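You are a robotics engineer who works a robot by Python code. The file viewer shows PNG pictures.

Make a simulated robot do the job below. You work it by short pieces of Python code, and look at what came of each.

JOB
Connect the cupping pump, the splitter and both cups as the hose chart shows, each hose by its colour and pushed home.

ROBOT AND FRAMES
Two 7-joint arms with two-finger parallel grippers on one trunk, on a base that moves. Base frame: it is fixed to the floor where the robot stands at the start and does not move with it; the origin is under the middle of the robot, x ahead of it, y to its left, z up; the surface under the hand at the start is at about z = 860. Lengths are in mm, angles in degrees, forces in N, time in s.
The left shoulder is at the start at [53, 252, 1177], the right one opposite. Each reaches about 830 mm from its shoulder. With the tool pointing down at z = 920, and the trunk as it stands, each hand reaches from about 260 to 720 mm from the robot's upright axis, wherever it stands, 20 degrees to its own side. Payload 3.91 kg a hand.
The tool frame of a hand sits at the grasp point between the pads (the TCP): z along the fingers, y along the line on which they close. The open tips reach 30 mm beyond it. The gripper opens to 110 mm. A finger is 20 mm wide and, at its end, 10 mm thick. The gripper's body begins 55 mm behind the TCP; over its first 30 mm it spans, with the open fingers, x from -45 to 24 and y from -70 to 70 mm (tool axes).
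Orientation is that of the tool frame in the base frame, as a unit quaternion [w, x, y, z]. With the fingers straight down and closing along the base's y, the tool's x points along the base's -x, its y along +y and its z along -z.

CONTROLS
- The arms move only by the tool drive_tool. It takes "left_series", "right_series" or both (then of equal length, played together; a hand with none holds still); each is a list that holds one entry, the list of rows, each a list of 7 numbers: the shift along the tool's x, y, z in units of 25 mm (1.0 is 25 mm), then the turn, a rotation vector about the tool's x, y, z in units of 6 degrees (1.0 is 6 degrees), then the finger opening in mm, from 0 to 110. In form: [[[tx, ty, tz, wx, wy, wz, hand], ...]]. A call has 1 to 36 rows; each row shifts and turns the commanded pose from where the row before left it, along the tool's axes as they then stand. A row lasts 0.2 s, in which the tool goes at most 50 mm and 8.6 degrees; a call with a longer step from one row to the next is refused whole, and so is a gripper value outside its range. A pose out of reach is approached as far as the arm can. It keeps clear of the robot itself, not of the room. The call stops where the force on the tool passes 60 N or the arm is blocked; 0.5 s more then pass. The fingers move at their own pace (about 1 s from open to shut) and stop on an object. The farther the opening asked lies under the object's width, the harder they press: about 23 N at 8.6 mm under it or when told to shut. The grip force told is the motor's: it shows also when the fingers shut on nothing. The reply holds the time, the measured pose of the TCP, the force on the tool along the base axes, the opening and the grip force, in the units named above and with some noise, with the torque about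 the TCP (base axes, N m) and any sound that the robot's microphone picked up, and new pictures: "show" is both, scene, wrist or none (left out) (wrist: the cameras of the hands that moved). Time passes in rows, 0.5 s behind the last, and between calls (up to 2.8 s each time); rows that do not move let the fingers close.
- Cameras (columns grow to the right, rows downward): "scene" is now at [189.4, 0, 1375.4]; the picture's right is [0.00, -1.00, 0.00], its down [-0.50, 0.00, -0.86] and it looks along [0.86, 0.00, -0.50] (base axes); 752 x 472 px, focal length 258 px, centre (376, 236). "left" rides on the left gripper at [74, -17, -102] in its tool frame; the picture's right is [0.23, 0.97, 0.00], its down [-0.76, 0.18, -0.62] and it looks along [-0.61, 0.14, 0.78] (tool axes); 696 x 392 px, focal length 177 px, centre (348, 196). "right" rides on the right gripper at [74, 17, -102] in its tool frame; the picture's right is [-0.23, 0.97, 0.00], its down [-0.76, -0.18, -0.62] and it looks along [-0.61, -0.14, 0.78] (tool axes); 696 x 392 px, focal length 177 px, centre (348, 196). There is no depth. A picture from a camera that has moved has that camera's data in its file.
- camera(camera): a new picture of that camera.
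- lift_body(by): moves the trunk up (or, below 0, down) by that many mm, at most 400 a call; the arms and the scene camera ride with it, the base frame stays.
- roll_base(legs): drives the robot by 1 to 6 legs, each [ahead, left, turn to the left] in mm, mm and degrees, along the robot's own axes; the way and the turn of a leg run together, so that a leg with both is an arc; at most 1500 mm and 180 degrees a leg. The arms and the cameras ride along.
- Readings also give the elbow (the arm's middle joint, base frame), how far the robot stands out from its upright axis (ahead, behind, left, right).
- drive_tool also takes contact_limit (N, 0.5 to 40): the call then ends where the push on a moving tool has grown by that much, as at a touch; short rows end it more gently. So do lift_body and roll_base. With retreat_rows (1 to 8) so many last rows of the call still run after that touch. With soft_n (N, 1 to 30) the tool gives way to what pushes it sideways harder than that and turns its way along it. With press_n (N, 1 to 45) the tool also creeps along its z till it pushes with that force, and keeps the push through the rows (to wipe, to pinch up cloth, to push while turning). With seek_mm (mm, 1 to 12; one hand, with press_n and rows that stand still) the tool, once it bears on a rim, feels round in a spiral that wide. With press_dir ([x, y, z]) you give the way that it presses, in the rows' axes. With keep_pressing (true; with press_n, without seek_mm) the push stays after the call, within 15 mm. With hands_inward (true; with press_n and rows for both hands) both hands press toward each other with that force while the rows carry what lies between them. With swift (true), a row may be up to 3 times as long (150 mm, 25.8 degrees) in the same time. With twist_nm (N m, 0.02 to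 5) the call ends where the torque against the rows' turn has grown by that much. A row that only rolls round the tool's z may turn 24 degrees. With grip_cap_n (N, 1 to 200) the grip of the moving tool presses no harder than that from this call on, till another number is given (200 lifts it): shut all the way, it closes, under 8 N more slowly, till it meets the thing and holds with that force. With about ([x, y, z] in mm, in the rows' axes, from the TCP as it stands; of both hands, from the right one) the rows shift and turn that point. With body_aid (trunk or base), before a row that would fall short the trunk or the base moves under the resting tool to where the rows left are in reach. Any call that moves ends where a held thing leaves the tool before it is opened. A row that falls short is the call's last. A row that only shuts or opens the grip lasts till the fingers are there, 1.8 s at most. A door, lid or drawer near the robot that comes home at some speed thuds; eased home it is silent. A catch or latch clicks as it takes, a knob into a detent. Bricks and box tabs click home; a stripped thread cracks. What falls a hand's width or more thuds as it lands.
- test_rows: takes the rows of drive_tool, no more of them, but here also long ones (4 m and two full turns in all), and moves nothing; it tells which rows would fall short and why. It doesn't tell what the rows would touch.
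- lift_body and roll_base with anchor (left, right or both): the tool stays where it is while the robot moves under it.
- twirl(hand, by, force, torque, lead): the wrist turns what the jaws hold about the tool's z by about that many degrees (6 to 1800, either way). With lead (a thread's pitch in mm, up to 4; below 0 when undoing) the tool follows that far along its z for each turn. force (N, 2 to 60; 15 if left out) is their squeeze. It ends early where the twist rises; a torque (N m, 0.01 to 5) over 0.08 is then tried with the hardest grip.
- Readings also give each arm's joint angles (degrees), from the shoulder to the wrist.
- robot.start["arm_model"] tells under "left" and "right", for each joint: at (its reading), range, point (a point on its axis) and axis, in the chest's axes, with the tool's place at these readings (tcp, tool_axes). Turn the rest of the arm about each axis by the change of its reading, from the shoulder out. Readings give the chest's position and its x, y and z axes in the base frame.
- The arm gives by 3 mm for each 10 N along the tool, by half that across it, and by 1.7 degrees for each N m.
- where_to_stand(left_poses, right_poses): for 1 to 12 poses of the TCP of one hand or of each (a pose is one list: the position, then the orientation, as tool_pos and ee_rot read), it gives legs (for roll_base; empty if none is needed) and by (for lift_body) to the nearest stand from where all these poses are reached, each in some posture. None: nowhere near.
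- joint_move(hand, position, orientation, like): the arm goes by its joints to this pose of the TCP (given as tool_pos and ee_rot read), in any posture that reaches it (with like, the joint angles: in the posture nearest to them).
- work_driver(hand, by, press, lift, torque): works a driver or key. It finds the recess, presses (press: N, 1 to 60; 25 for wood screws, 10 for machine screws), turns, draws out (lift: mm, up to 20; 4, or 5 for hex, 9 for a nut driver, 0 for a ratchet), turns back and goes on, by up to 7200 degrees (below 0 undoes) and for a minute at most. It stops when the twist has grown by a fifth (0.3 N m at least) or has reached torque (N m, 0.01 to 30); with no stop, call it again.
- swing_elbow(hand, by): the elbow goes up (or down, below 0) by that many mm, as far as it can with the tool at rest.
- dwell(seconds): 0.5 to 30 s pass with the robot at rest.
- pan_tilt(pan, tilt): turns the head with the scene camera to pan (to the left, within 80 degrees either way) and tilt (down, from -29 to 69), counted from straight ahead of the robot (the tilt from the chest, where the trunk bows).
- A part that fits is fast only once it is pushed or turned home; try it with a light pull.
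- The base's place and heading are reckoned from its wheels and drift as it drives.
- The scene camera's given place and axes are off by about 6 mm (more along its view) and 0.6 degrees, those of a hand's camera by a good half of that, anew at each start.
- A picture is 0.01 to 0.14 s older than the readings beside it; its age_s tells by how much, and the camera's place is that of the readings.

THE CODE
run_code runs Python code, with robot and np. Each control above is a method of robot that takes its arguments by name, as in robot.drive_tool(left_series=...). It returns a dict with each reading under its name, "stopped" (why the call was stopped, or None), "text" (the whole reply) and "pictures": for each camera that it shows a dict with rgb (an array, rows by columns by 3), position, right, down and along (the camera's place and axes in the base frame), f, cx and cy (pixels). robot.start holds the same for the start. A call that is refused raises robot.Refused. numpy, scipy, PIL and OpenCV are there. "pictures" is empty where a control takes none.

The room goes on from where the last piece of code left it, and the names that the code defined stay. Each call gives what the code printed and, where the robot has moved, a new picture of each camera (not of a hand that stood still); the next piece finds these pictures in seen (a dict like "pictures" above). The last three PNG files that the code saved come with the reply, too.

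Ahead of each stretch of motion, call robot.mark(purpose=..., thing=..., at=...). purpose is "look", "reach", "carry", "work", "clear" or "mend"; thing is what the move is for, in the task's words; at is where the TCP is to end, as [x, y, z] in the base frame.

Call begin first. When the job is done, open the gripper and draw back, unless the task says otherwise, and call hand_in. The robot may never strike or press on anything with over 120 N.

Request:
begin()

```text
The code runs in /workdir/runs/start0.
t: 0.0
left_tool_pos: [297.9, 24.5, 1274.8]
left_ee_rot: [0.002, -0.001, 1.0, -0.001]
left_wrist_force: [0.1, 0.6, -0.3]
left_moment: [0.0, 0.03, 0.0]
left_gripper_width: 110.1
left_grip_force: 0.1
left_joint angles: [141.3, 14.3, -66.4, 104.3, -53.3, 109.2, -77.5]
left_elbow: [334.7, 309.1, 1345.5]
right_tool_pos: [343.6, -262.3, 1269.2]
right_ee_rot: [0.0, 0.001, 1.0, 0.0]
right_wrist_force: [0.1, -0.4, 0.1]
right_moment: [0.01, 0.01, -0.02]
right_gripper_width: 109.9
right_grip_force: 0.1
right_joint angles: [6.7, 132.2, 51.4, 112.4, 138.5, -96.3, 50.7]
right_elbow: [136.2, -482.8, 1403.8]
trunk travel left (down, up): [-436.0, 78.0]
robot x, y, heading: [-3.9, 0.9, 0.1]
stands out: [409.0, 280.0, 372.0, 562.0]
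chest position: [35.0, 0.7, 1185.0]
chest axes: [[0.9233, 0.0, -0.3841], [0.0, 1.0, 0.0], [0.3841, 0.0, 0.9233]]
head pan, tilt: [0.0, 30.3]
at 0 s; pictures: scene, right, left
```

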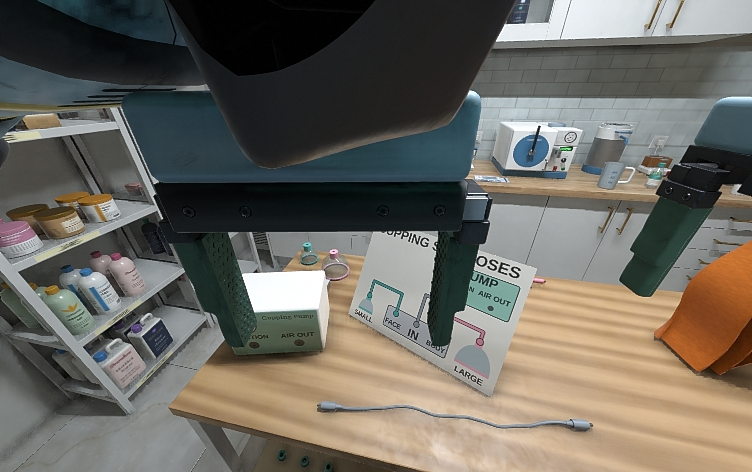

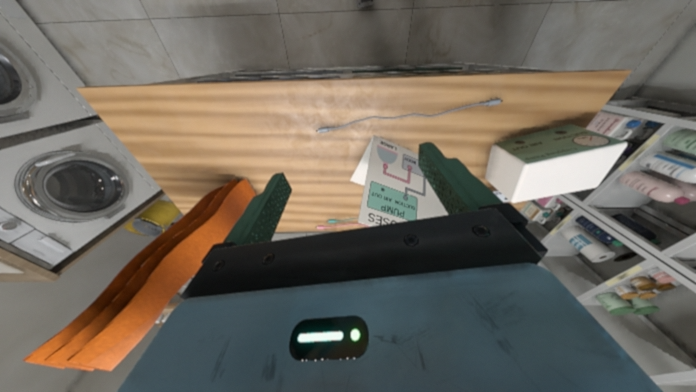

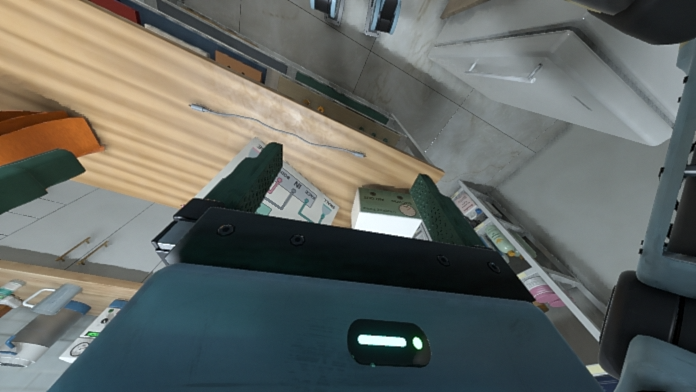

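```python
from PIL import Image
import json
print(robot.start.keys())
for k,v in robot.start.items():
    if k not in('pictures','text'): print(k,v)
for c,p in robot.start['pictures'].items():
    print(c,{k:v for k,v in p.items() if k!='rgb'})
def save(p,name,box=None,s=2):
    im=Image.fromarray(np.asarray(p['rgb']).astype(np.uint8))
    if box: im=im.crop(box)
    im=im.resize((int(im.width*s),int(im.height*s)),Image.LANCZOS); im.save(name)
P=robot.start['pictures']
save(P['scene'],'a.png',(200,200,620,472),3.5)
save(P['right'],'b.png',(280,60,660,260),4)
save(P['left'],'c.png',(150,60,480,260),4)
```

```text
dict_keys(['stopped', 'text', 't', 'left_tool_pos', 'left_ee_rot', 'left_wrist_force', 'left_moment', 'left_gripper_width', 'left_grip_force', 'left_joint angles', 'left_elbow', 'right_tool_pos', 'right_ee_rot', 'right_wrist_force', 'right_moment', 'right_gripper_width', 'right_grip_force', 'right_joint angles', 'right_elbow', 'trunk travel left (down, up)', 'robot x, y, heading', 'stands out', 'chest position', 'chest axes', 'head pan, tilt', 'pictures', 'arm_model'])
stopped None
t 0.0
left_tool_pos [297.9, 24.5, 1274.8]
left_ee_rot [0.002, -0.001, 1.0, -0.001]
left_wrist_force [0.1, 0.6, -0.3]
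left_moment [0.0, 0.03, 0.0]
left_gripper_width 110.1
left_grip_force 0.1
left_joint angles [141.3, 14.3, -66.4, 104.3, -53.3, 109.2, -77.5]
left_elbow [334.7, 309.1, 1345.5]
right_tool_pos [343.6, -262.3, 1269.2]
right_ee_rot [0.0, 0.001, 1.0, 0.0]
right_wrist_force [0.1, -0.4, 0.1]
right_moment [0.01, 0.01, -0.02]
right_gripper_width 109.9
right_grip_force 0.1
right_joint angles [6.7, 132.2, 51.4, 112.4, 138.5, -96.3, 50.7]
right_elbow [136.2, -482.8, 1403.8]
trunk travel left (down, up) [-436.0, 78.0]
robot x, y, heading [-3.9, 0.9, 0.1]
stands out [409.0, 280.0, 372.0, 562.0]
chest position [35.0, 0.7, 1185.0]
chest axes [[0.9233, 0.0, -0.3841], [0.0, 1.0, 0.0], [0.3841, 0.0, 0.9233]]
head pan, tilt [0.0, 30.3]
arm_model {'left': {'at': [141.32, 14.34, -66.43, 104.26, -53.33, 109.25, -77.54], 'range': [[-66.0, 170.0], [-23.0, 147.0], [-147.0, 147.0], [2.0, 144.0], [-164.0, 164.0], [-115.0, 115.0], [-172.0, 172.0]], 'point': [[20.0, 182.0, 0.0], [20.0, 252.0, 0.0], [80.5, 276.7, 75.5], [216.4, 307.8, 264.5], [201.9, 217.9, 312.1], [136.2, 25.3, 359.6], [157.4, 25.2, 308.9]], 'axis': [[0.0, -1.0, 0.0], [-0.7806, 0.0, 0.625], [-0.6055, -0.2478, -0.7563], [0.7774, -0.3874, -0.4955], [0.3141, 0.9216, -0.2278], [0.9014, -0.2142, 0.3764], [-0.385, 0.0016, 0.9229]], 'slides': [False, False, False, False, False, False, False], 'tcp': [209.4, 25.0, 184.3], 'tool_axes': [[-0.9229, -0.0016, -0.385], [-0.0008, 1.0, -0.0021], [0.385, -0.0016, -0.9229]]}, 'right': {'at': [6.7, 132.23, 51.43, 112.45, 138.45, -96.27, 50.73], 'range': [[-66.0, 170.0], [-23.0, 147.0], [-147.0, 147.0], [2.0, 144.0], [-164.0, 164.0], [-115.0, 115.0], [-172.0, 172.0]], 'point': [[20.0, -182.0, 0.0], [20.0, -252.0, 0.0], [12.2, -325.9, 66.6], [10.5, -482.7, 241.6], [67.7, -421.6, 301.3], [180.4, -261.1, 373.1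], [201.6, -261.1, 322.4]], 'axis': [[0.0, -1.0, 0.0], [-0.9932, 0.0, -0.1167], [-0.0784, -0.7405, 0.6675], [-0.8304, 0.419, 0.3672], [0.5397, 0.7684, 0.3438], [0.7131, -0.6344, 0.2984], [0.3857, -0.0003, -0.9226]], 'slides': [False, False, False, False, False, False, False], 'tcp': [253.7, -261.2, 197.8], 'tool_axes': [[-0.9226, 0.0019, -0.3857], [0.0019, 1.0, 0.0004], [0.3857, -0.0003, -0.9226]]}}
scene {'position': array([ 189.4,    0. , 1375.4]), 'right': array([ 0., -1.,  0.]), 'down': array([-0.5041,  0.    , -0.8637]), 'along': array([ 0.8637,  0.    , -0.5041]), 'f': 258.5, 'cx': 376.0, 'cy': 236.0, 'age_s': 0.031}
right {'position': array([ 270.1, -244.4, 1370.3]), 'right': array([2.304e-01, 9.731e-01, 1.000e-04]), 'down': array([ 0.7613, -0.1802,  0.6229]), 'along': array([ 0.6062, -0.1434, -0.7823]), 'f': 176.8, 'cx': 348.0, 'cy': 196.0, 'age_s': 0.046}
left {'position': array([ 225.2,    6.6, 1375.1]), 'right': array([-0.2293,  0.9734, -0.0025]), 'down': array([0.761 , 0.1809, 0.623 ]), 'along': array([ 0.6068,  0.1411, -0.7822]), 'f': 176.8, 'cx': 348.0, 'cy': 196.0, 'age_s': 0.021}
at 0 s; pictures: a.png, b.png, c.png
```

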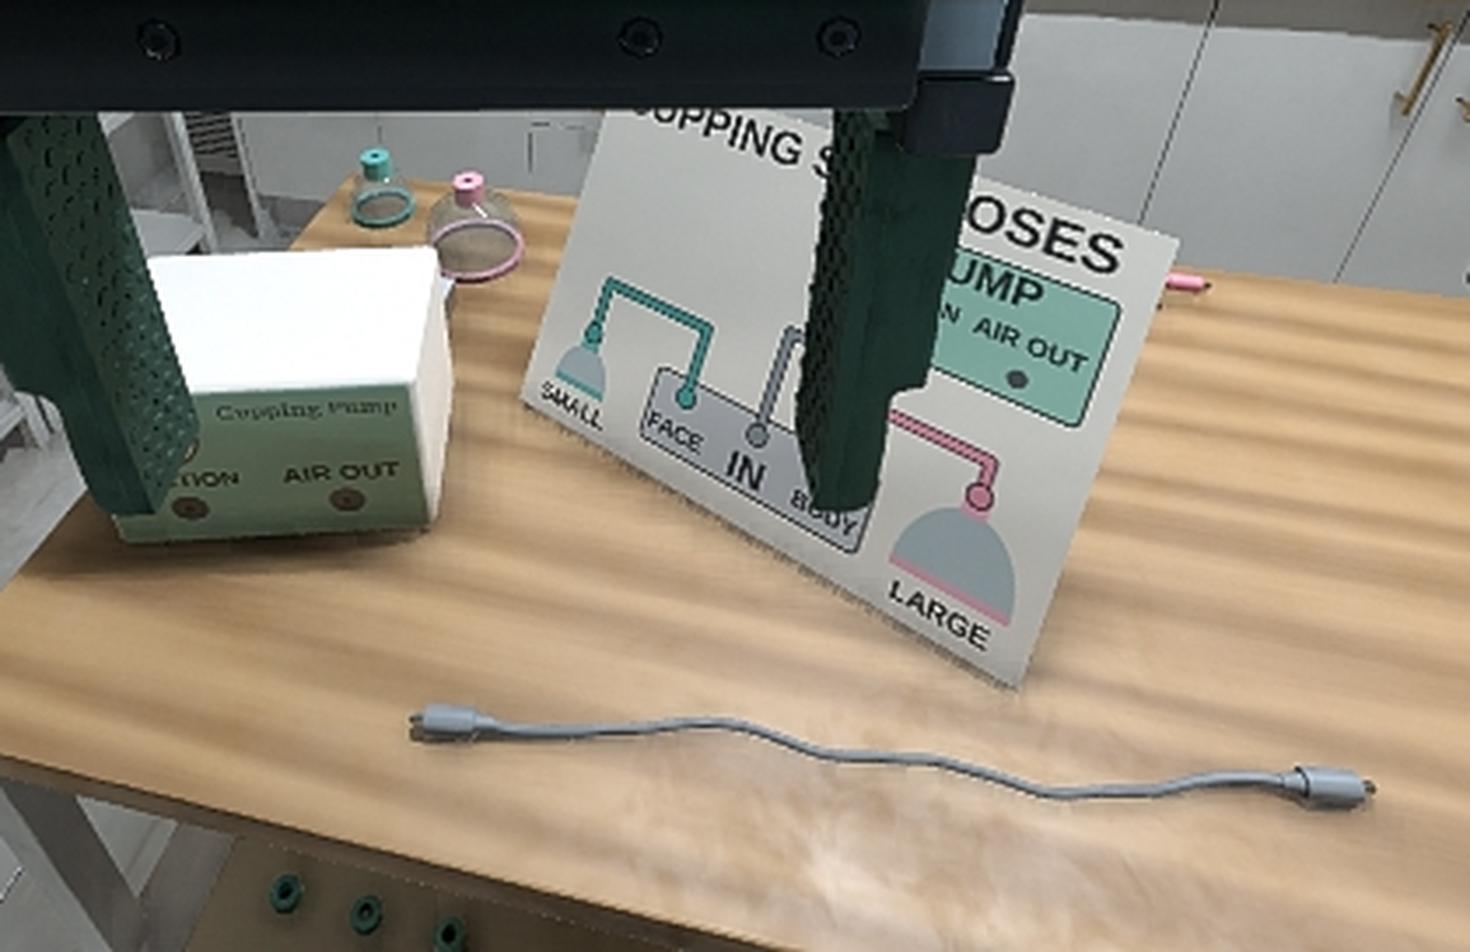

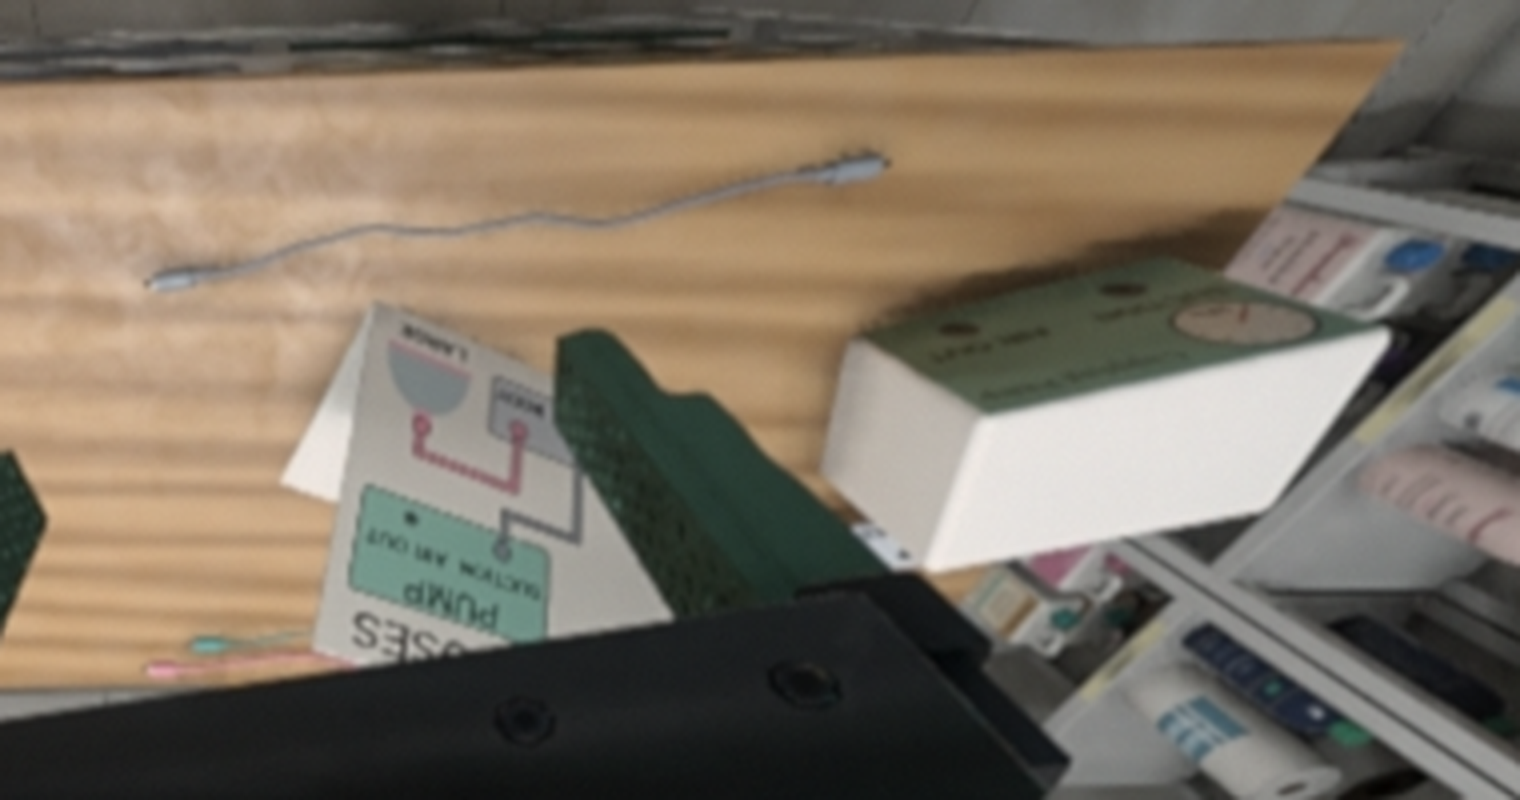

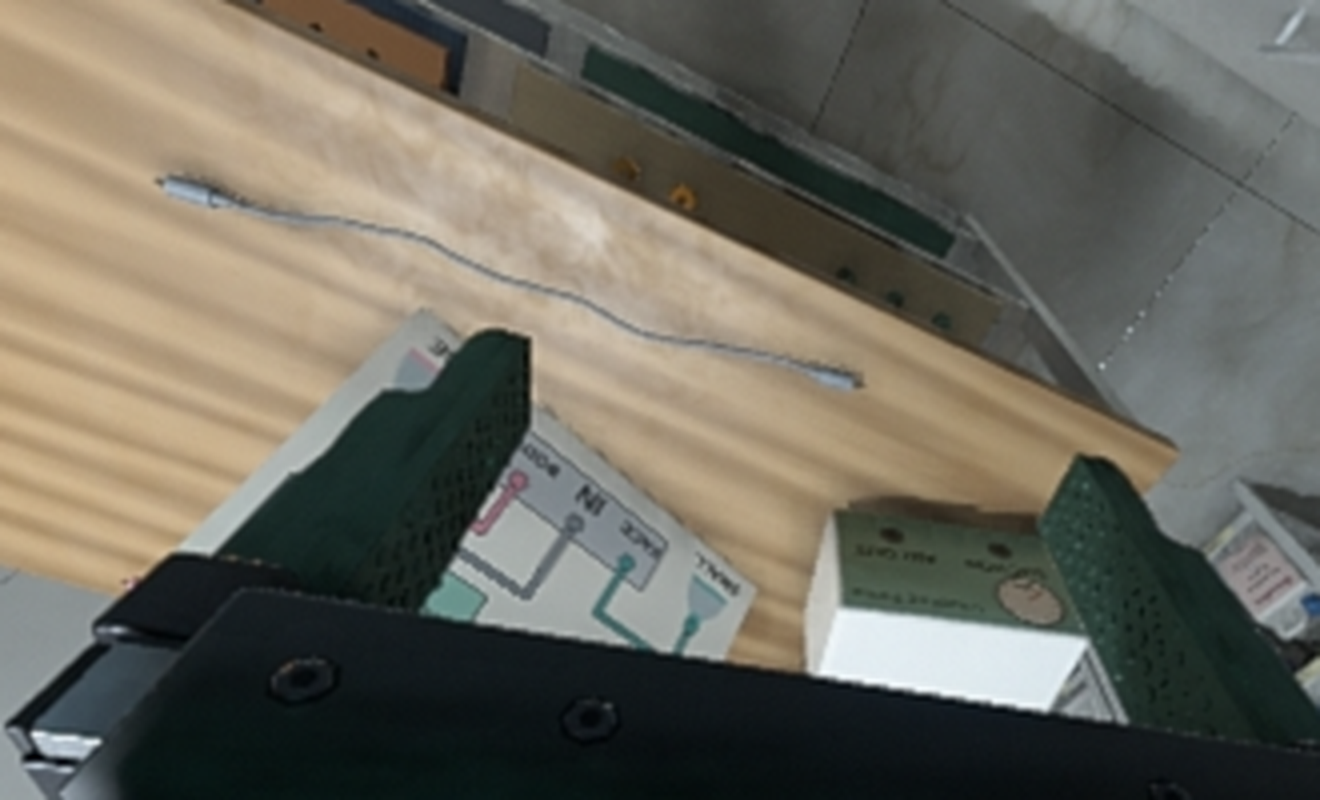

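```python
np.set_printoptions(precision=1,suppress=True)
def ray(p,u,v):
    d=np.array(p['along'])+np.array(p['right'])*(u-p['cx'])/p['f']+np.array(p['down'])*(v-p['cy'])/p['f']
    return np.array(p['position'],float),d/np.linalg.norm(d)
def onz(p,u,v,z=860):
    o,d=ray(p,u,v); return o+d*(z-o[2])/d[2]
def proj(p,X):
    d=np.array(X,float)-p['position']; a=d@p['along']
    return np.array([p['cx']+p['f']*(d@p['right'])/a,p['cy']+p['f']*(d@p['down'])/a])
def tri(obs):
    A=np.zeros((3,3));b=np.zeros(3)
    for p,u,v in obs:
        o,d=ray(p,u,v);M=np.eye(3)-np.outer(d,d);A+=M;b+=M@o
    X=np.linalg.solve(A,b)
    return X,[np.round(proj(p,X)-[u,v],1) for p,u,v in obs]
S=P['scene'];R=P['right'];L=P['left']
def sc(x,y): return (200+x/3.5,200+y/3.5)
def rc(x,y): return (280+x/4,60+y/4)
def lc(x,y): return (150+x/4,60+y/4)
print('table corner',tri([(S,168,407),(R,*rc(1402,42)),(L,*lc(1178,452))]))
print('plugL',tri([(S,*sc(450,720)),(R,*rc(857,168)),(L,*lc(838,379))]))
print('plugR',tri([(S,*sc(1335,787)),(R,*rc(172,280)),(L,*lc(187,190))]))
print('chart corner',tri([(S,*sc(1018,688)),(R,*rc(375,303)),(L,*lc(424,310))]))
print('suction',tri([(S,*sc(190,508)),(R,*rc(1122,290)),(L,*lc(999,550))]))
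print('airout',tri([(S,*sc(347,500)),(R,*rc(958,329)),(L,*lc(891,535))]))
print('pump top FR',tri([(S,*sc(414,381)),(R,*rc(985,415)),(L,*lc(843,607))]))
print('pump top BR',tri([(S,*sc(436,248)),(R,*rc(928,570))]))
for n,uv in dict(tc=(168,407),back=sc(352,178),back2=sc(1470,297),front=sc(760,945),small=sc(383,207),large=sc(478,248),chartL=sc(522,402),pinkend=sc(1190,283),split=sc(448,310),pumpFL=sc(122,543),pumpFR=sc(428,530)).items():
    print(n,onz(S,*uv))
print(onz(R,78,88),onz(R,*rc(283,485)),onz(R,*rc(205,645)),onz(R,*rc(160,668)))
```

```text
table corner (array([445.8, 384.1, 868.3]), [array([-0.1, -3.7]), array([-0.7, -0.8]), array([-0.1, -1.1])])
plugL (array([442.7,  89.7, 877.7]), [array([-2. , -3.4]), array([-0.3, -0.3]), array([-0.8, -1.7])])
plugR (array([ 411.3, -348.4,  878.4]), [array([-1.8, -3.3]), array([-0. ,  0.4]), array([-0.3, -2.4])])
chart corner (array([ 463.4, -214.5,  867. ]), [array([-2.4, -2.8]), array([-0.1,  0.3]), array([-1. , -2.2])])
suction (array([552.8, 262.9, 900.8]), [array([-1.2, -3.2]), array([-0.5, -0.5]), array([-0.5, -1.5])])
airout (array([558.5, 168.3, 900.2]), [array([-1.1, -3. ]), array([-0.3, -0.2]), array([-0.4, -1.6])])
pump top FR (array([562.6, 119.5, 995.6]), [array([-2.4, -2.5]), array([-0.1,  0. ]), array([-1.3, -1.8])])
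pump top BR (array([682.7, 123.3, 995.6]), [array([-0.2, -1.6]), array([-0.8, -1.3])])
tc [443.5 385.6 860. ]
back [966.3 271.6 860. ]
back2 [ 782.9 -729.   860. ]
front [352.7 -63.8 860. ]
small [915.  228.3 860. ]
large [850.3 126.7 860. ]
chartL [666.1  69.8 860. ]
pinkend [ 801.1 -500.   860. ]
split [766.5 140.8 860. ]
pumpFL [550.1 311.9 860. ]
pumpFR [559.3 120.4 860. ]
[ 177.6 -911.1  860. ] [ 604.2 -313.7  860. ] [ 780.2 -436.7  860. ] [ 803.2 -493.9  860. ]
at 0 s; pictures: none, as the robot has not moved
```

```python
from scipy.spatial.transform import Rotation as Rot
def q2R(q): return Rot.from_quat([q[1],q[2],q[3],q[0]]).as_matrix()
def R2q(M):
    q=Rot.from_matrix(M).as_quat(); return [float(q[3]),float(q[0]),float(q[1]),float(q[2])]
def Rz(a): return Rot.from_euler('z',a,degrees=True).as_matrix()
def Ry(a): return Rot.from_euler('y',a,degrees=True).as_matrix()
def Rx(a): return Rot.from_euler('x',a,degrees=True).as_matrix()
DOWN=np.diag([-1.,1,-1])
def pose(p,M): return [float(x) for x in p]+R2q(M)
for nm,ps in dict(cupdown=[pose([915,228,960],DOWN)],cupflat=[pose([915,228,960],Ry(-60)@DOWN)],hose=[pose([870,-70,885],DOWN)],grey=[pose([443,90,885],DOWN)]).items():
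    r=robot.where_to_stand(left_poses=ps)
    print(nm,r['text'])
print('shelf foot',onz(S,130,412,0),onz(S,280,272,0), 'table leg',onz(S,236,470,0))
print('white thing', onz(L,432,55,0),onz(L,432,45,0),[onz(L,670,143,z) for z in (500,700,850)],[onz(L,570,30,z) for z in (500,700,850)])
print('cabinet', onz(S,530,281,0),onz(S,550,195,880),onz(S,690,205,880))
print('washer',onz(R,165,192,0),onz(R,100,120,0),onz(R,10,20,0))
save(L,'a.png',None,2);save(R,'b.png',None,2);save(S,'c.png',None,2)
```

```text
cupdown legs: [[1200.0, -150.0, 0.0]]
by: 0.0
cupflat legs: [[75.0, 0.0, 0.0], [0.0, 0.0, -30.0]]
by: 0.0
hose legs: [[75.0, 0.0, 0.0], [0.0, 0.0, -60.0]]
by: -100.0
grey legs: []
by: 0.0
shelf foot [ 844.9 1198.5    0. ] [1937.3  818.1    0. ] table leg [625.1 579.3   0. ]
white thing [108.1 499.9   0. ] [ 66.2 476.    0. ] [array([ 190.2, 1678.3,  500. ]), array([ 198.2, 1296.2,  700. ]), array([ 204.2, 1009.7,  850. ])] [array([-27.5, 768.8, 500. ]), array([ 30.3, 594.6, 700. ]), array([ 73.6, 464. , 850. ])]
cabinet [ 1820.1 -1252.      0. ] [1462.8 -908.3  880. ] [ 1332.5 -1502.4   880. ]
washer [  873.1 -2216.9     0. ] [  212.4 -2111.5     0. ] [ -308.4 -2026.8     0. ]
at 0 s; pictures: scene, a.png, b.png, c.png
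```

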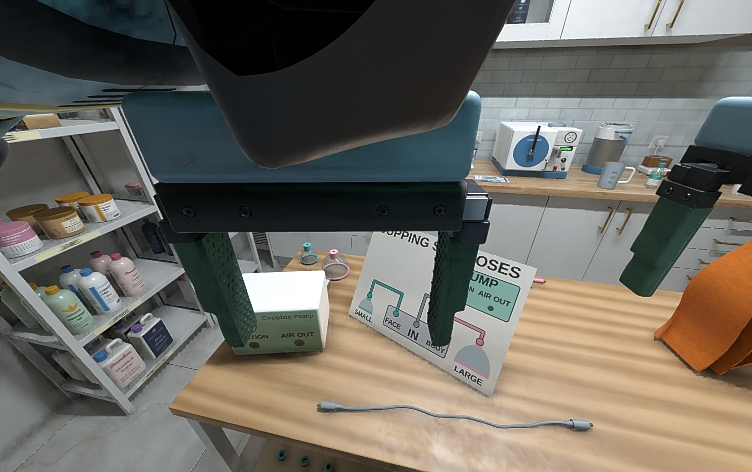

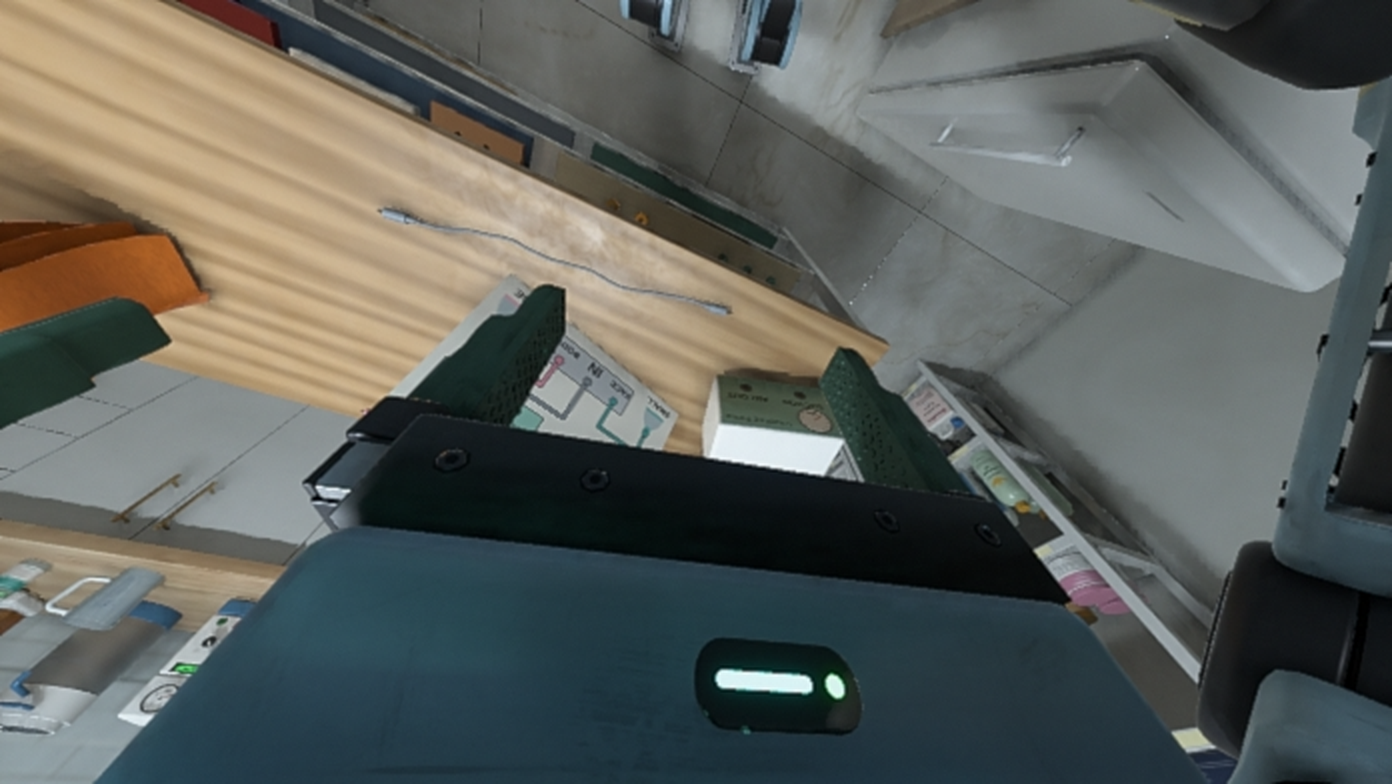

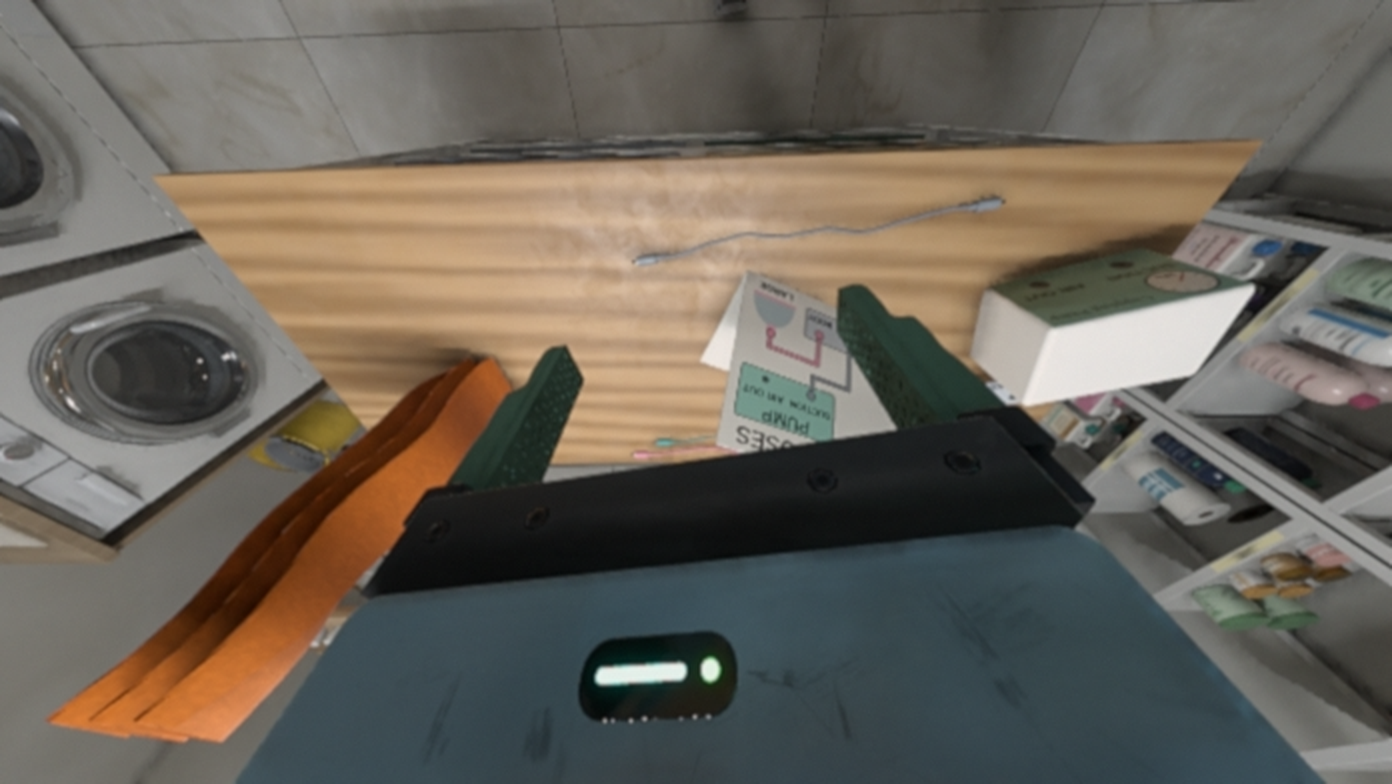

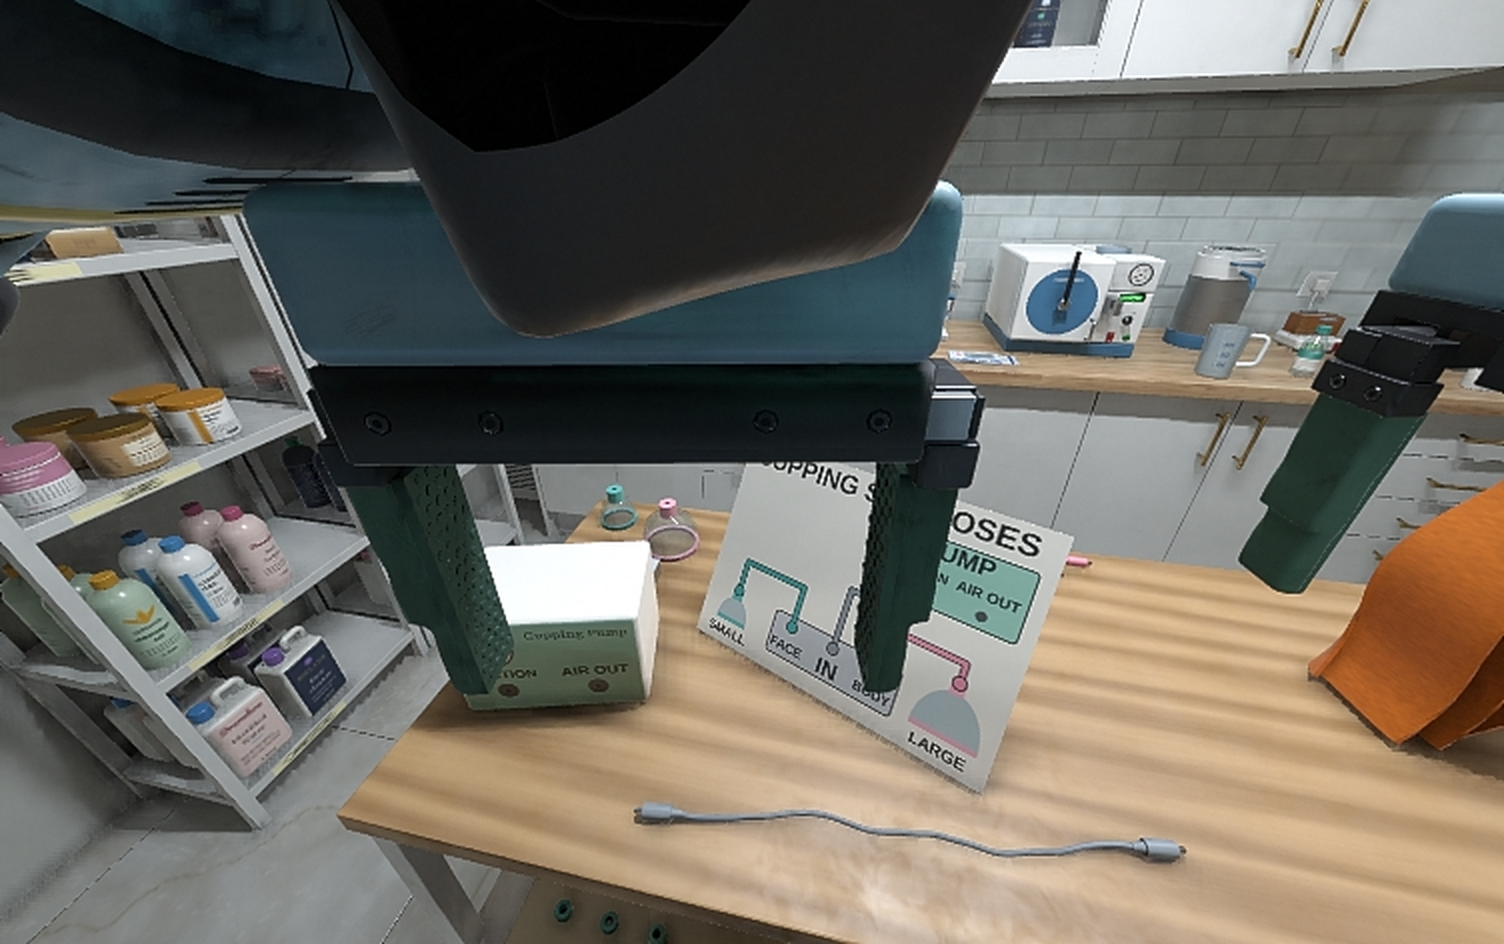

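```python
from scipy.optimize import least_squares
AM=robot.start['arm_model']
st=robot.start
def rodr(a,t):
    K=np.array([[0,-a[2],a[1]],[a[2],0,-a[0]],[-a[1],a[0],0]]);return np.eye(3)+np.sin(t)*K+(1-np.cos(t))*K@K
for h in AM:
    m=AM[h]; m['A']=[np.array(a)/np.linalg.norm(a) for a in m['axis']]; m['Pn']=[np.array(p) for p in m['point']]
def chest_of(s): return np.array(s['chest position']),np.array(s['chest axes']).T
def fk(h,q,chest):
    m=AM[h];M=np.eye(3);t=np.zeros(3);pts=[]
    for i in range(7):
        p=m['Pn'][i];pts.append(M@p+t)
        Ri=rodr(m['A'][i],np.radians(q[i]-m['at'][i]))
        t=t+M@(p-Ri@p);M=M@Ri
    cp,cR=chest
    return cp+cR@(M@np.array(m['tcp'])+t),cR@M@np.array(m['tool_axes']).T,[cp+cR@p for p in pts]
for h in('left','right'):
    p,M,pts=fk(h,st[h+'_joint angles'],chest_of(st));print(p,np.round(M,2).tolist(),pts)
print(fk('left',[0]*7,(np.zeros(3),np.eye(3))))
for x in (760,800,830,860,890):
    print(x,robot.where_to_stand(left_poses=[pose([x,228,960],DOWN)])['text'].replace('\n',' '))
print('wheels',onz(L,325,15,50),onz(L,385,25,50),onz(R,366,8,50))
print('chart top R',tri([(S,*sc(1180,240)),(R,*rc(312,655))]))
```

```text
[ 298.7   25.4 1274.6] [[-1.0, -0.0, 0.0], [-0.0, 1.0, -0.0], [-0.0, -0.0, -1.0]] [array([  53.5,  182.7, 1177.3]), array([  53.5,  252.7, 1177.3]), array([ 138.4,  277.3, 1223.8]), array([ 336.5,  308.3, 1346. ]), array([ 341.2,  218.4, 1395.5]), array([ 298.6,   25.8, 1464.6]), array([ 298.6,   25.7, 1409.6])]
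[ 345.2 -260.7 1270.3] [[-1.0, 0.0, 0.0], [0.0, 1.0, 0.0], [-0.0, 0.0, -1.0]] [array([  53.5, -181.3, 1177.3]), array([  53.5, -251.3, 1177.3]), array([  71.8, -325.2, 1241.8]), array([ 137.5, -482.1, 1403.9]), array([ 213.3, -421.1, 1437.1]), array([ 345.1, -260.8, 1460.3]), array([ 345.1, -260.7, 1405.3])]
(array([  20. ,  252.2, -830. ]), array([[-1.,  0., -0.],
       [-0.,  1.,  0.],
       [ 0.,  0., -1.]]), [array([ 20., 182.,   0.]), array([ 20., 252.,   0.]), array([ 20. , 252. , -99.9]), array([  49.9,  252. , -332.8]), array([  19.9,  252.1, -431. ]), array([  19.9,  252.2, -640. ]), array([  19.9,  252.2, -695. ])])
760 legs: [[75.0, 0.0, 0.0], [0.0, 0.0, -30.0]] by: 0.0
800 legs: [[75.0, 0.0, 0.0], [0.0, 0.0, -60.0]] by: 0.0
830 legs: [[75.0, 75.0, 0.0], [0.0, 0.0, -60.0]] by: 0.0
860 legs: [[75.0, 75.0, 0.0], [0.0, 0.0, -60.0]] by: 0.0
890 legs: [[75.0, 75.0, 0.0], [0.0, 0.0, -60.0]] by: 0.0
wheels [  92.2 -152.8   50. ] [ 55.7 169.1  50. ] [ 105.7 -109.8   50. ]
chart top R (array([ 567.9, -292.4, 1089.7]), [array([-0.6, -1.9]), array([-0.5, -1.4])])
at 0 s; pictures: scene
```

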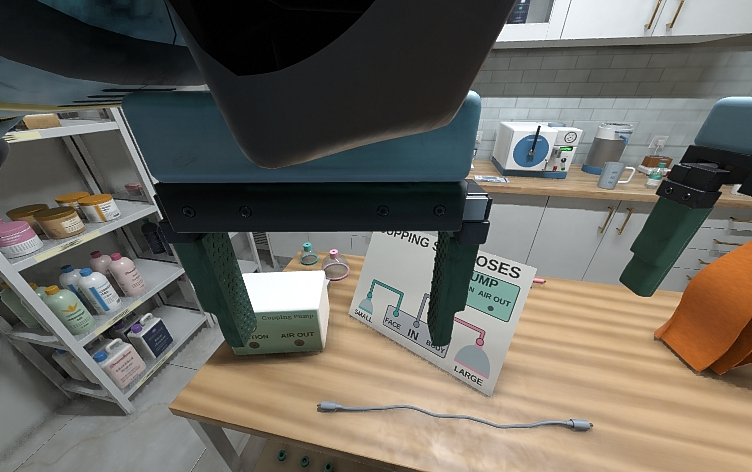

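```python
def snap(c,n=6):
    ps=[robot.camera(camera=c)['pictures'][c] for _ in range(n)]
    p=dict(ps[-1]);p['rgb']=np.mean([np.asarray(x['rgb'],float) for x in ps],0)
    for k in('position','right','down','along'): p[k]=np.mean([x[k] for x in ps],0)
    return p
r=robot.camera(camera='left');print(r.keys());print(r['text'])
S0=snap('scene');R0=snap('right');L0=snap('left')
from PIL import ImageDraw
def zoom(p,name,box,s=10,pts=None,grid=10,gain=1.0):
    im=Image.fromarray(np.clip(np.asarray(p['rgb'],float)*gain,0,255).astype(np.uint8)).crop(box)
    im=im.resize((int(im.width*s),int(im.height*s)),Image.BICUBIC);d=ImageDraw.Draw(im)
    if grid:
        for u in range(-(-box[0]//grid)*grid,box[2],grid):
            x=(u-box[0])*s;d.line([x,0,x,8],fill=(255,255,0));d.text((x+2,8),str(u),fill=(255,255,0))
        for v in range(-(-box[1]//grid)*grid,box[3],grid):
            y=(v-box[1])*s;d.line([0,y,8,y],fill=(255,255,0));d.text((10,y-5),str(v),fill=(255,255,0))
    for q in (pts if pts is not None else []):
        x=(q[0]-box[0])*s;y=(q[1]-box[1])*s;d.ellipse([x-1.5,y-1.5,x+1.5,y+1.5],fill=(255,0,0))
    if name: im.save(name)
    return im
zoom(R0,'a.png',(470,160,570,240),12)
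zoom(S0,'b.png',(285,232,365,312),12)
zoom(S0,'c.png',(300,385,610,445),5)
```

```text
dict_keys(['stopped', 'text', 'taken', 'pictures'])
taken
at 0 s; pictures: a.png, b.png, c.png
```

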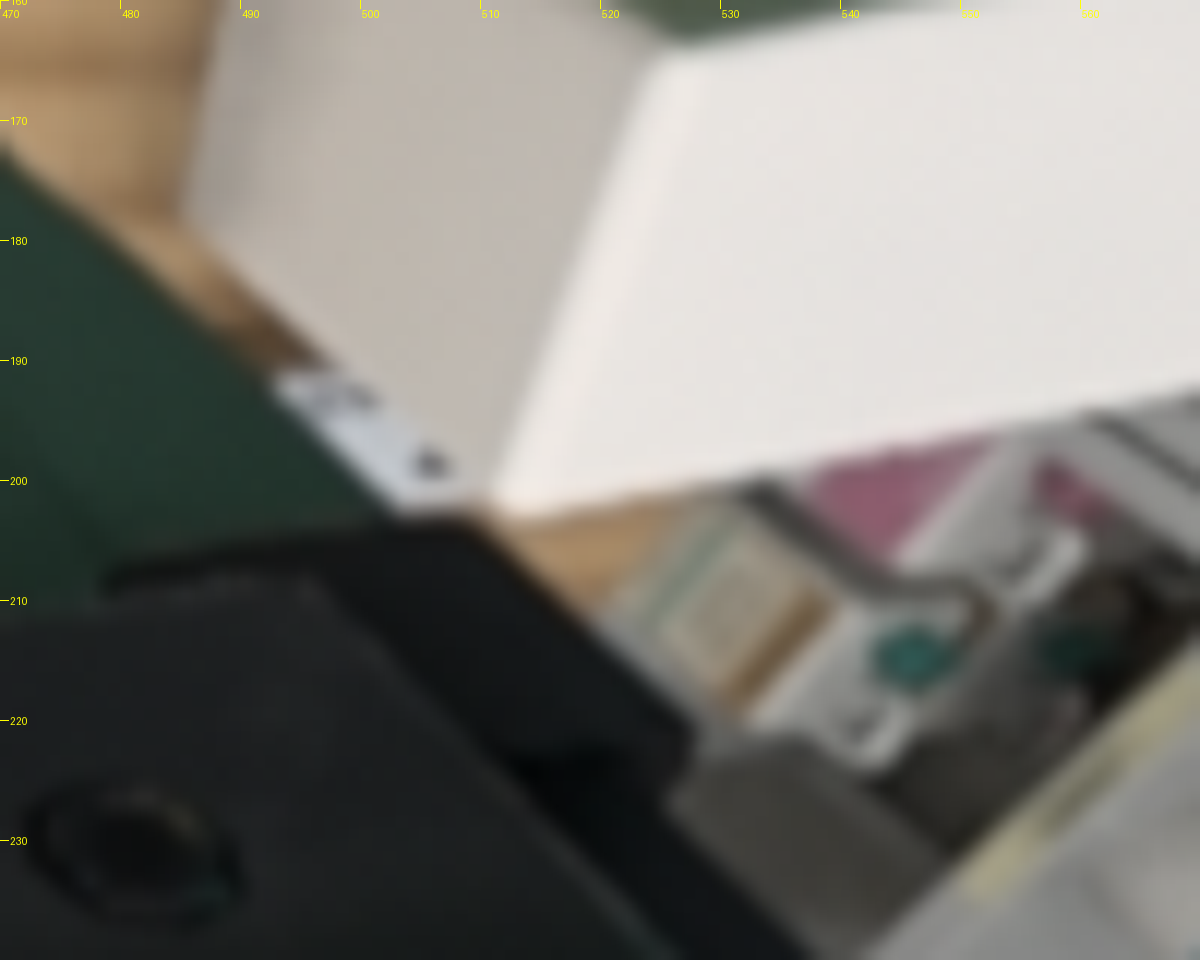

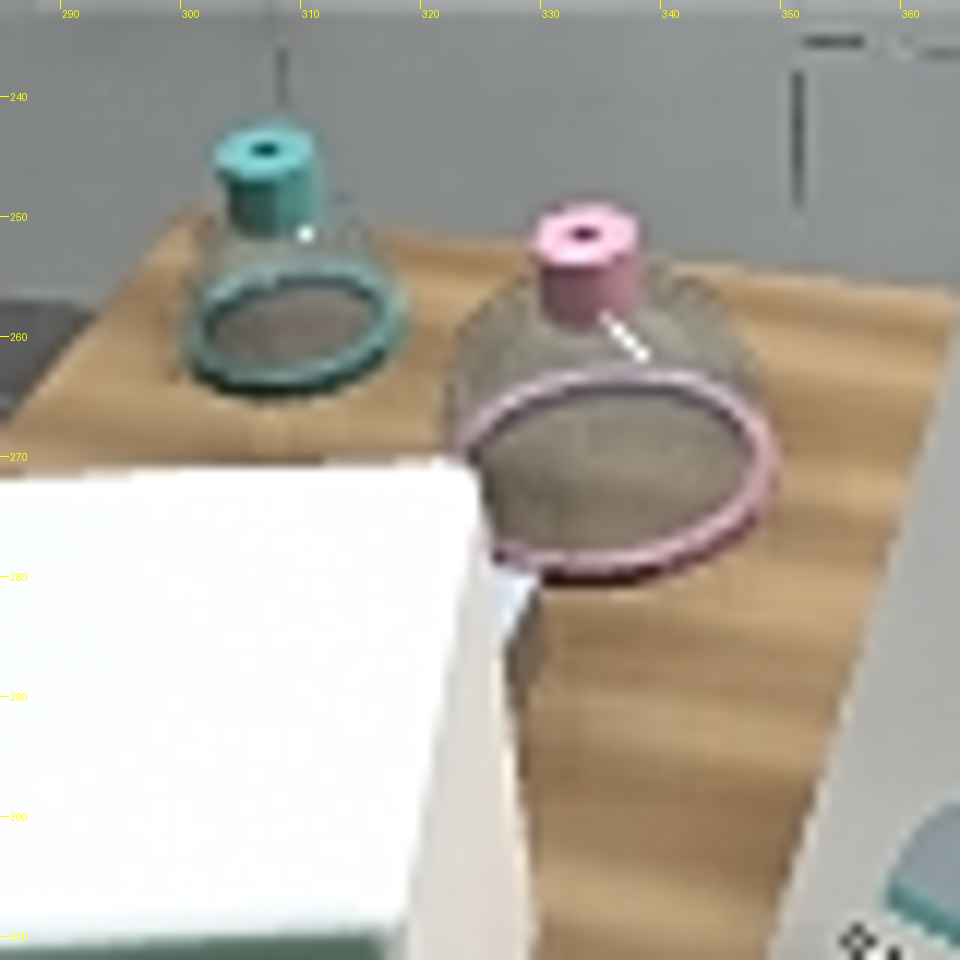

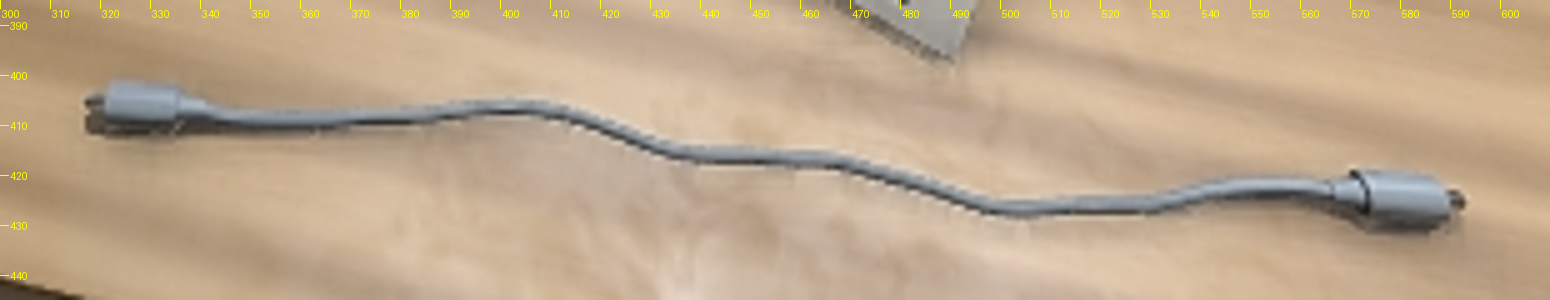

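```python
for z in (885,895,905):
    print(z,'hole',onz(R0,505.8,198.6,z),'front edge',onz(R0,495,190.8,z),'back edge',onz(R0,506,203,z),'corner BR',onz(S0,330,279.5,z))
print('cups',onz(S0,309.3,259,864),onz(S0,307,244.3,925),onz(S0,335.8,271,864),onz(S0,333.7,251.4,935))
hp=[(321,405.3),(335.5,405.5),(341,406.8),(350,408.3),(365,408.5),(383,408),(403,406),(412,407),(422,410.5),(433,415.3),(450,416.5),(468,417.3),(485,422),(500,426.3),(515,425.8),(530,425.5),(543,422.5),(555,422),(566,422.8),(573,423),(588,424.5)]
H=np.array([onz(S0,*q,868) for q in hp]);print(H, np.linalg.norm(np.diff(H,axis=0),axis=1).sum())
n=np.array([0.979,-0.203,0]);tt=np.array([0.203,0.979,0])
def nt(X): return np.round([X@n,X@tt,X[2]])
print('fridge',nt(onz(L,432,55,0)),nt(onz(L,490,103,0)),'wall',nt(onz(L,445,20,0)),nt(onz(L,535,150,0)))
print('cab',[nt(onz(S,*q,z)) for q in((550,195),(690,205)) for z in (850,880)])
print('washer',nt(onz(R,165,192,0)),nt(onz(R,10,20,0)),'bucket',nt(onz(R,172,205,0)),'table R',nt(onz(R,78,88)))
print('orange',nt(onz(S,655,335)),nt(onz(S,698,372)),nt(onz(R,247,178)))
print('knob',tri([(S,611,208),(L,88,240.5)]),tri([(S,630.5,209.5),(L,106,244)]),tri([(S,600,232),(L,57,260.5)]))
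zoom(L0,'a.png',(260,0,480,80),6)
```

```text
885 hole [786.8 209.1 885. ] front edge [740.1 162.4 885. ] back edge [809.7 216.3 885. ] corner BR [777.5 134.4 885. ]
895 hole [776.1 199.8 895. ] front edge [730.5 154.  895. ] back edge [798.5 206.8 895. ] corner BR [765.5 131.6 895. ]
905 hole [765.5 190.5 905. ] front edge [720.8 145.6 905. ] back edge [787.4 197.3 905. ] corner BR [753.5 128.9 905. ]
cups [910.2 227.1 864. ] [907.1 226.1 925. ] [844.4 128.1 864. ] [850.3 129.7 935. ]
[[ 442.5  100.9  868. ]
 [ 442.1   74.3  868. ]
 [ 439.9   63.9  868. ]
 [ 437.4   47.3  868. ]
 [ 437.    20.   868. ]
 [ 437.9  -12.7  868. ]
 [ 441.3  -49.4  868. ]
 [ 439.6  -65.7  868. ]
 [ 433.7  -83.1  868. ]
 [ 425.8 -101.4  868. ]
 [ 423.9 -131.2  868. ]
 [ 422.6 -162.7  868. ]
 [ 415.2 -190.1  868. ]
 [ 408.7 -213.5  868. ]
 [ 409.4 -239.7  868. ]
 [ 409.9 -265.8  868. ]
 [ 414.5 -290.8  868. ]
 [ 415.2 -312.2  868. ]
 [ 414.  -330.6  868. ]
 [ 413.7 -342.5  868. ]
 [ 411.4 -367.   868. ]] 473.7392793458029
fridge [  4. 511.   0.] [  38. 1060.    0.] wall [-145.  472.    0.] [ 124. 1699.    0.]
cab [array([1703., -631.,  850.]), array([1616., -592.,  880.]), array([ 1696., -1275.,   850.]), array([ 1609., -1200.,   880.])]
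washer [ 1305. -1993.     0.] [  110. -2047.     0.] bucket [ 1472. -2034.     0.] table R [ 359. -856.  860.]
orange [ 726. -530.  860.] [ 636. -552.  860.] [ 632. -538.  860.]
knob (array([ 466.5, -266.3, 1247.1]), [array([-8.6,  3.4]), array([-12.5,   1.8])]) (array([ 144. ,   69.2, 1407. ]), [array([70. , 47.3]), array([27.2, 34.7])]) (array([ 260. ,  -51.7, 1348.5]), [array([-44.9, -38.8]), array([-47.8, -67.8])])
at 0 s; pictures: a.png
```

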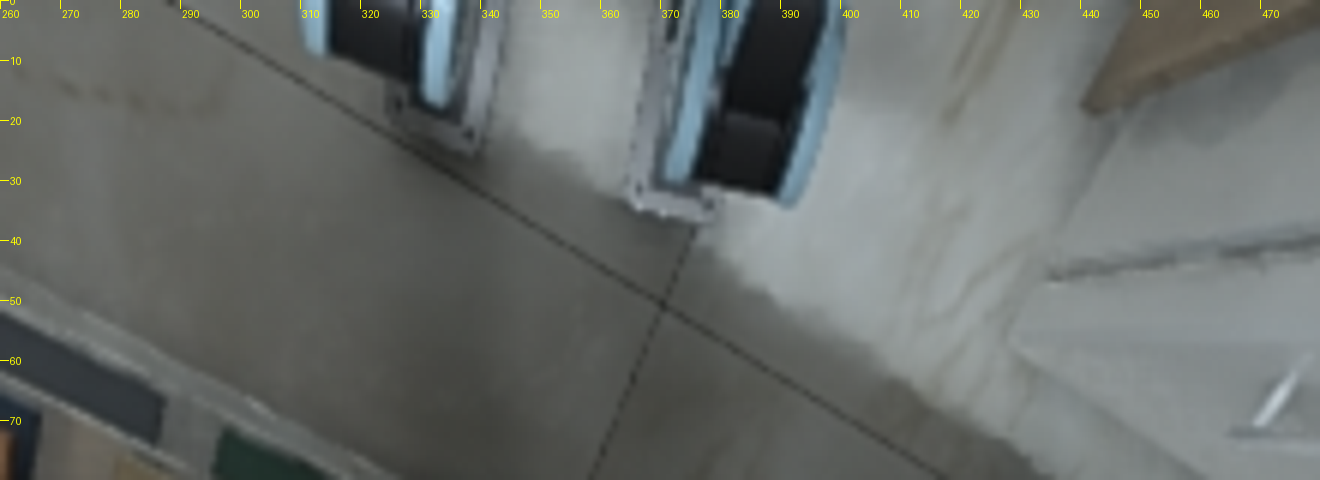

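```python
def chest_at(x,y,hd,dz=0):
    cp,cR=chest_of(st);cp=cp-np.array([-3.9,0.9,0])
    return np.array([x,y,dz])+Rz(hd)@cp,Rz(hd)@cR
def ik(h,p,M,chest,q0,w=0.02):
    rg=np.array(AM[h]['range']);q0=np.clip(q0,rg[:,0]+3.1,rg[:,1]-3.1)
    def f(q):
        pp,MM,_=fk(h,q,chest)
        return np.r_[pp-p,200*Rot.from_matrix(MM@M.T).as_rotvec(),w*(q-q0)]
    s=least_squares(f,q0,bounds=(rg[:,0]+3,rg[:,1]-3),max_nfev=60)
    return s.x,np.linalg.norm(s.fun[:6])
def ik_all(h,p,M,chest,N=14,seed=0):
    rg=np.array(AM[h]['range']);rs=np.random.RandomState(seed);out=[]
    for i in range(N):
        q,e=ik(h,np.array(p,float),M,chest,rg.mean(1)+(rs.rand(7)-.5)*(rg[:,1]-rg[:,0])*.8)
        if e<1: out.append((np.minimum(q-rg[:,0],rg[:,1]-q).min(),q,fk(h,q,chest)[2][3]))
    out.sort(key=lambda a:-a[0]);return out
def T(yaw,tilt): return Rz(yaw)@Ry(-tilt)@DOWN   # tool z leans toward heading 'yaw' by 'tilt'; camera on the low side
def TV(yaw,tilt): return T(yaw,tilt)@Rz(180)      # same lean, camera on top
ch=chest_at(150,80,-15)
for nm,h,p,M in [('a','right',[442,70,893],T(90,35)),('b','right',[520,261,925],T(3,35)),('c','left',[430,-130,890],T(-90,35)),('d','left',[784,222,925],TV(-110,55)),('d2','left',[776,225,925],TV(-90,55)),('aL','left',[442,70,893],T(90,35)),('bL','left',[520,261,925],T(3,35))]:
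    o=ik_all(h,p,M,ch);print(nm,len(o))
    for m,q,e in o[:4]: print('   ',round(m),q,e)
```

```text
a 10
    21 [ 80.1  21.2 -84.6 123.5  65.1 -65.7  -7.5] [ 379.3 -338.4 1007.3]
    21 [ 57.1  14.8 -63.  123.5  56.7 -87.1 -19.6] [ 315.7 -286.6  914.3]
    21 [ 61.1  16.6 -66.7 123.5  58.5 -83.3 -17.2] [ 328.  -299.7  928.9]
    21 [ 50.4  11.  -56.8 123.5  52.9 -93.7 -24.2] [ 293.8 -259.8  891.9]
b 0
c 11
    28 [  90.     9.3  -95.3  116.4 -134.3   63.1 -142.7] [ 573.   252.5 1046.7]
    28 [  89.2    9.4  -94.7  116.4 -134.4   63.7 -143.4] [ 571.5  253.3 1043. ]
    27 [ 56.3   3.9 -66.8 116.4  33.  -86.6   8.3] [458.  253.  906.3]
    26 [ 54.9   3.2 -65.6 116.4  32.1 -87.6   6.9] [450.7 251.3 901.7]
d 12
    36 [ 93.6  48.3 -82.2  58.6 -41.2  78.9 -97. ] [ 553.5  469.3 1101.8]
    32 [ 86.2  46.9 -67.   58.7 -51.3  82.9 -93.1] [ 547.8  466.2 1077.8]
    30 [ 83.6  46.1 -61.5  58.7 -55.   84.5 -91.8] [ 545.8  463.8 1068.9]
    30 [ 83.1  45.9 -60.3  58.7 124.2 -84.9  88.5] [ 545.3  463.2 1066.9]
d2 13
    60 [ 88.8  60.  -79.8  79.6 -44.1  54.7 -79.9] [ 513.3  526.3 1104.8]
    56 [ 78.9  58.3 -64.5  79.6 -53.1  59.  -75.4] [ 506.1  523.7 1078.5]
    55 [ 76.2  57.6 -60.   79.6 -55.7  60.4 -74.2] [ 504.1  522.1 1070.4]
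    53 [ 74.1  56.9 -56.6  79.6 -57.7  61.6 -73.3] [ 502.5  520.6 1064. ]
aL 4
    3 [  99.4    6.1 -101.9  112.   -87.3  112.    36. ] [ 585.   230.6 1095.3]
    3 [  99.4    6.1 -101.9  112.    92.6 -112.  -144. ] [ 585.   230.6 1095.2]
    3 [  99.4    6.1 -101.9  112.   -87.3  112.    36. ] [ 585.   230.6 1095.3]
    3 [  99.4    6.1 -101.9  112.    92.6 -112.  -143.9] [ 585.   230.7 1095.2]
bL 0
at 0 s; pictures: none, as the robot has not moved
```

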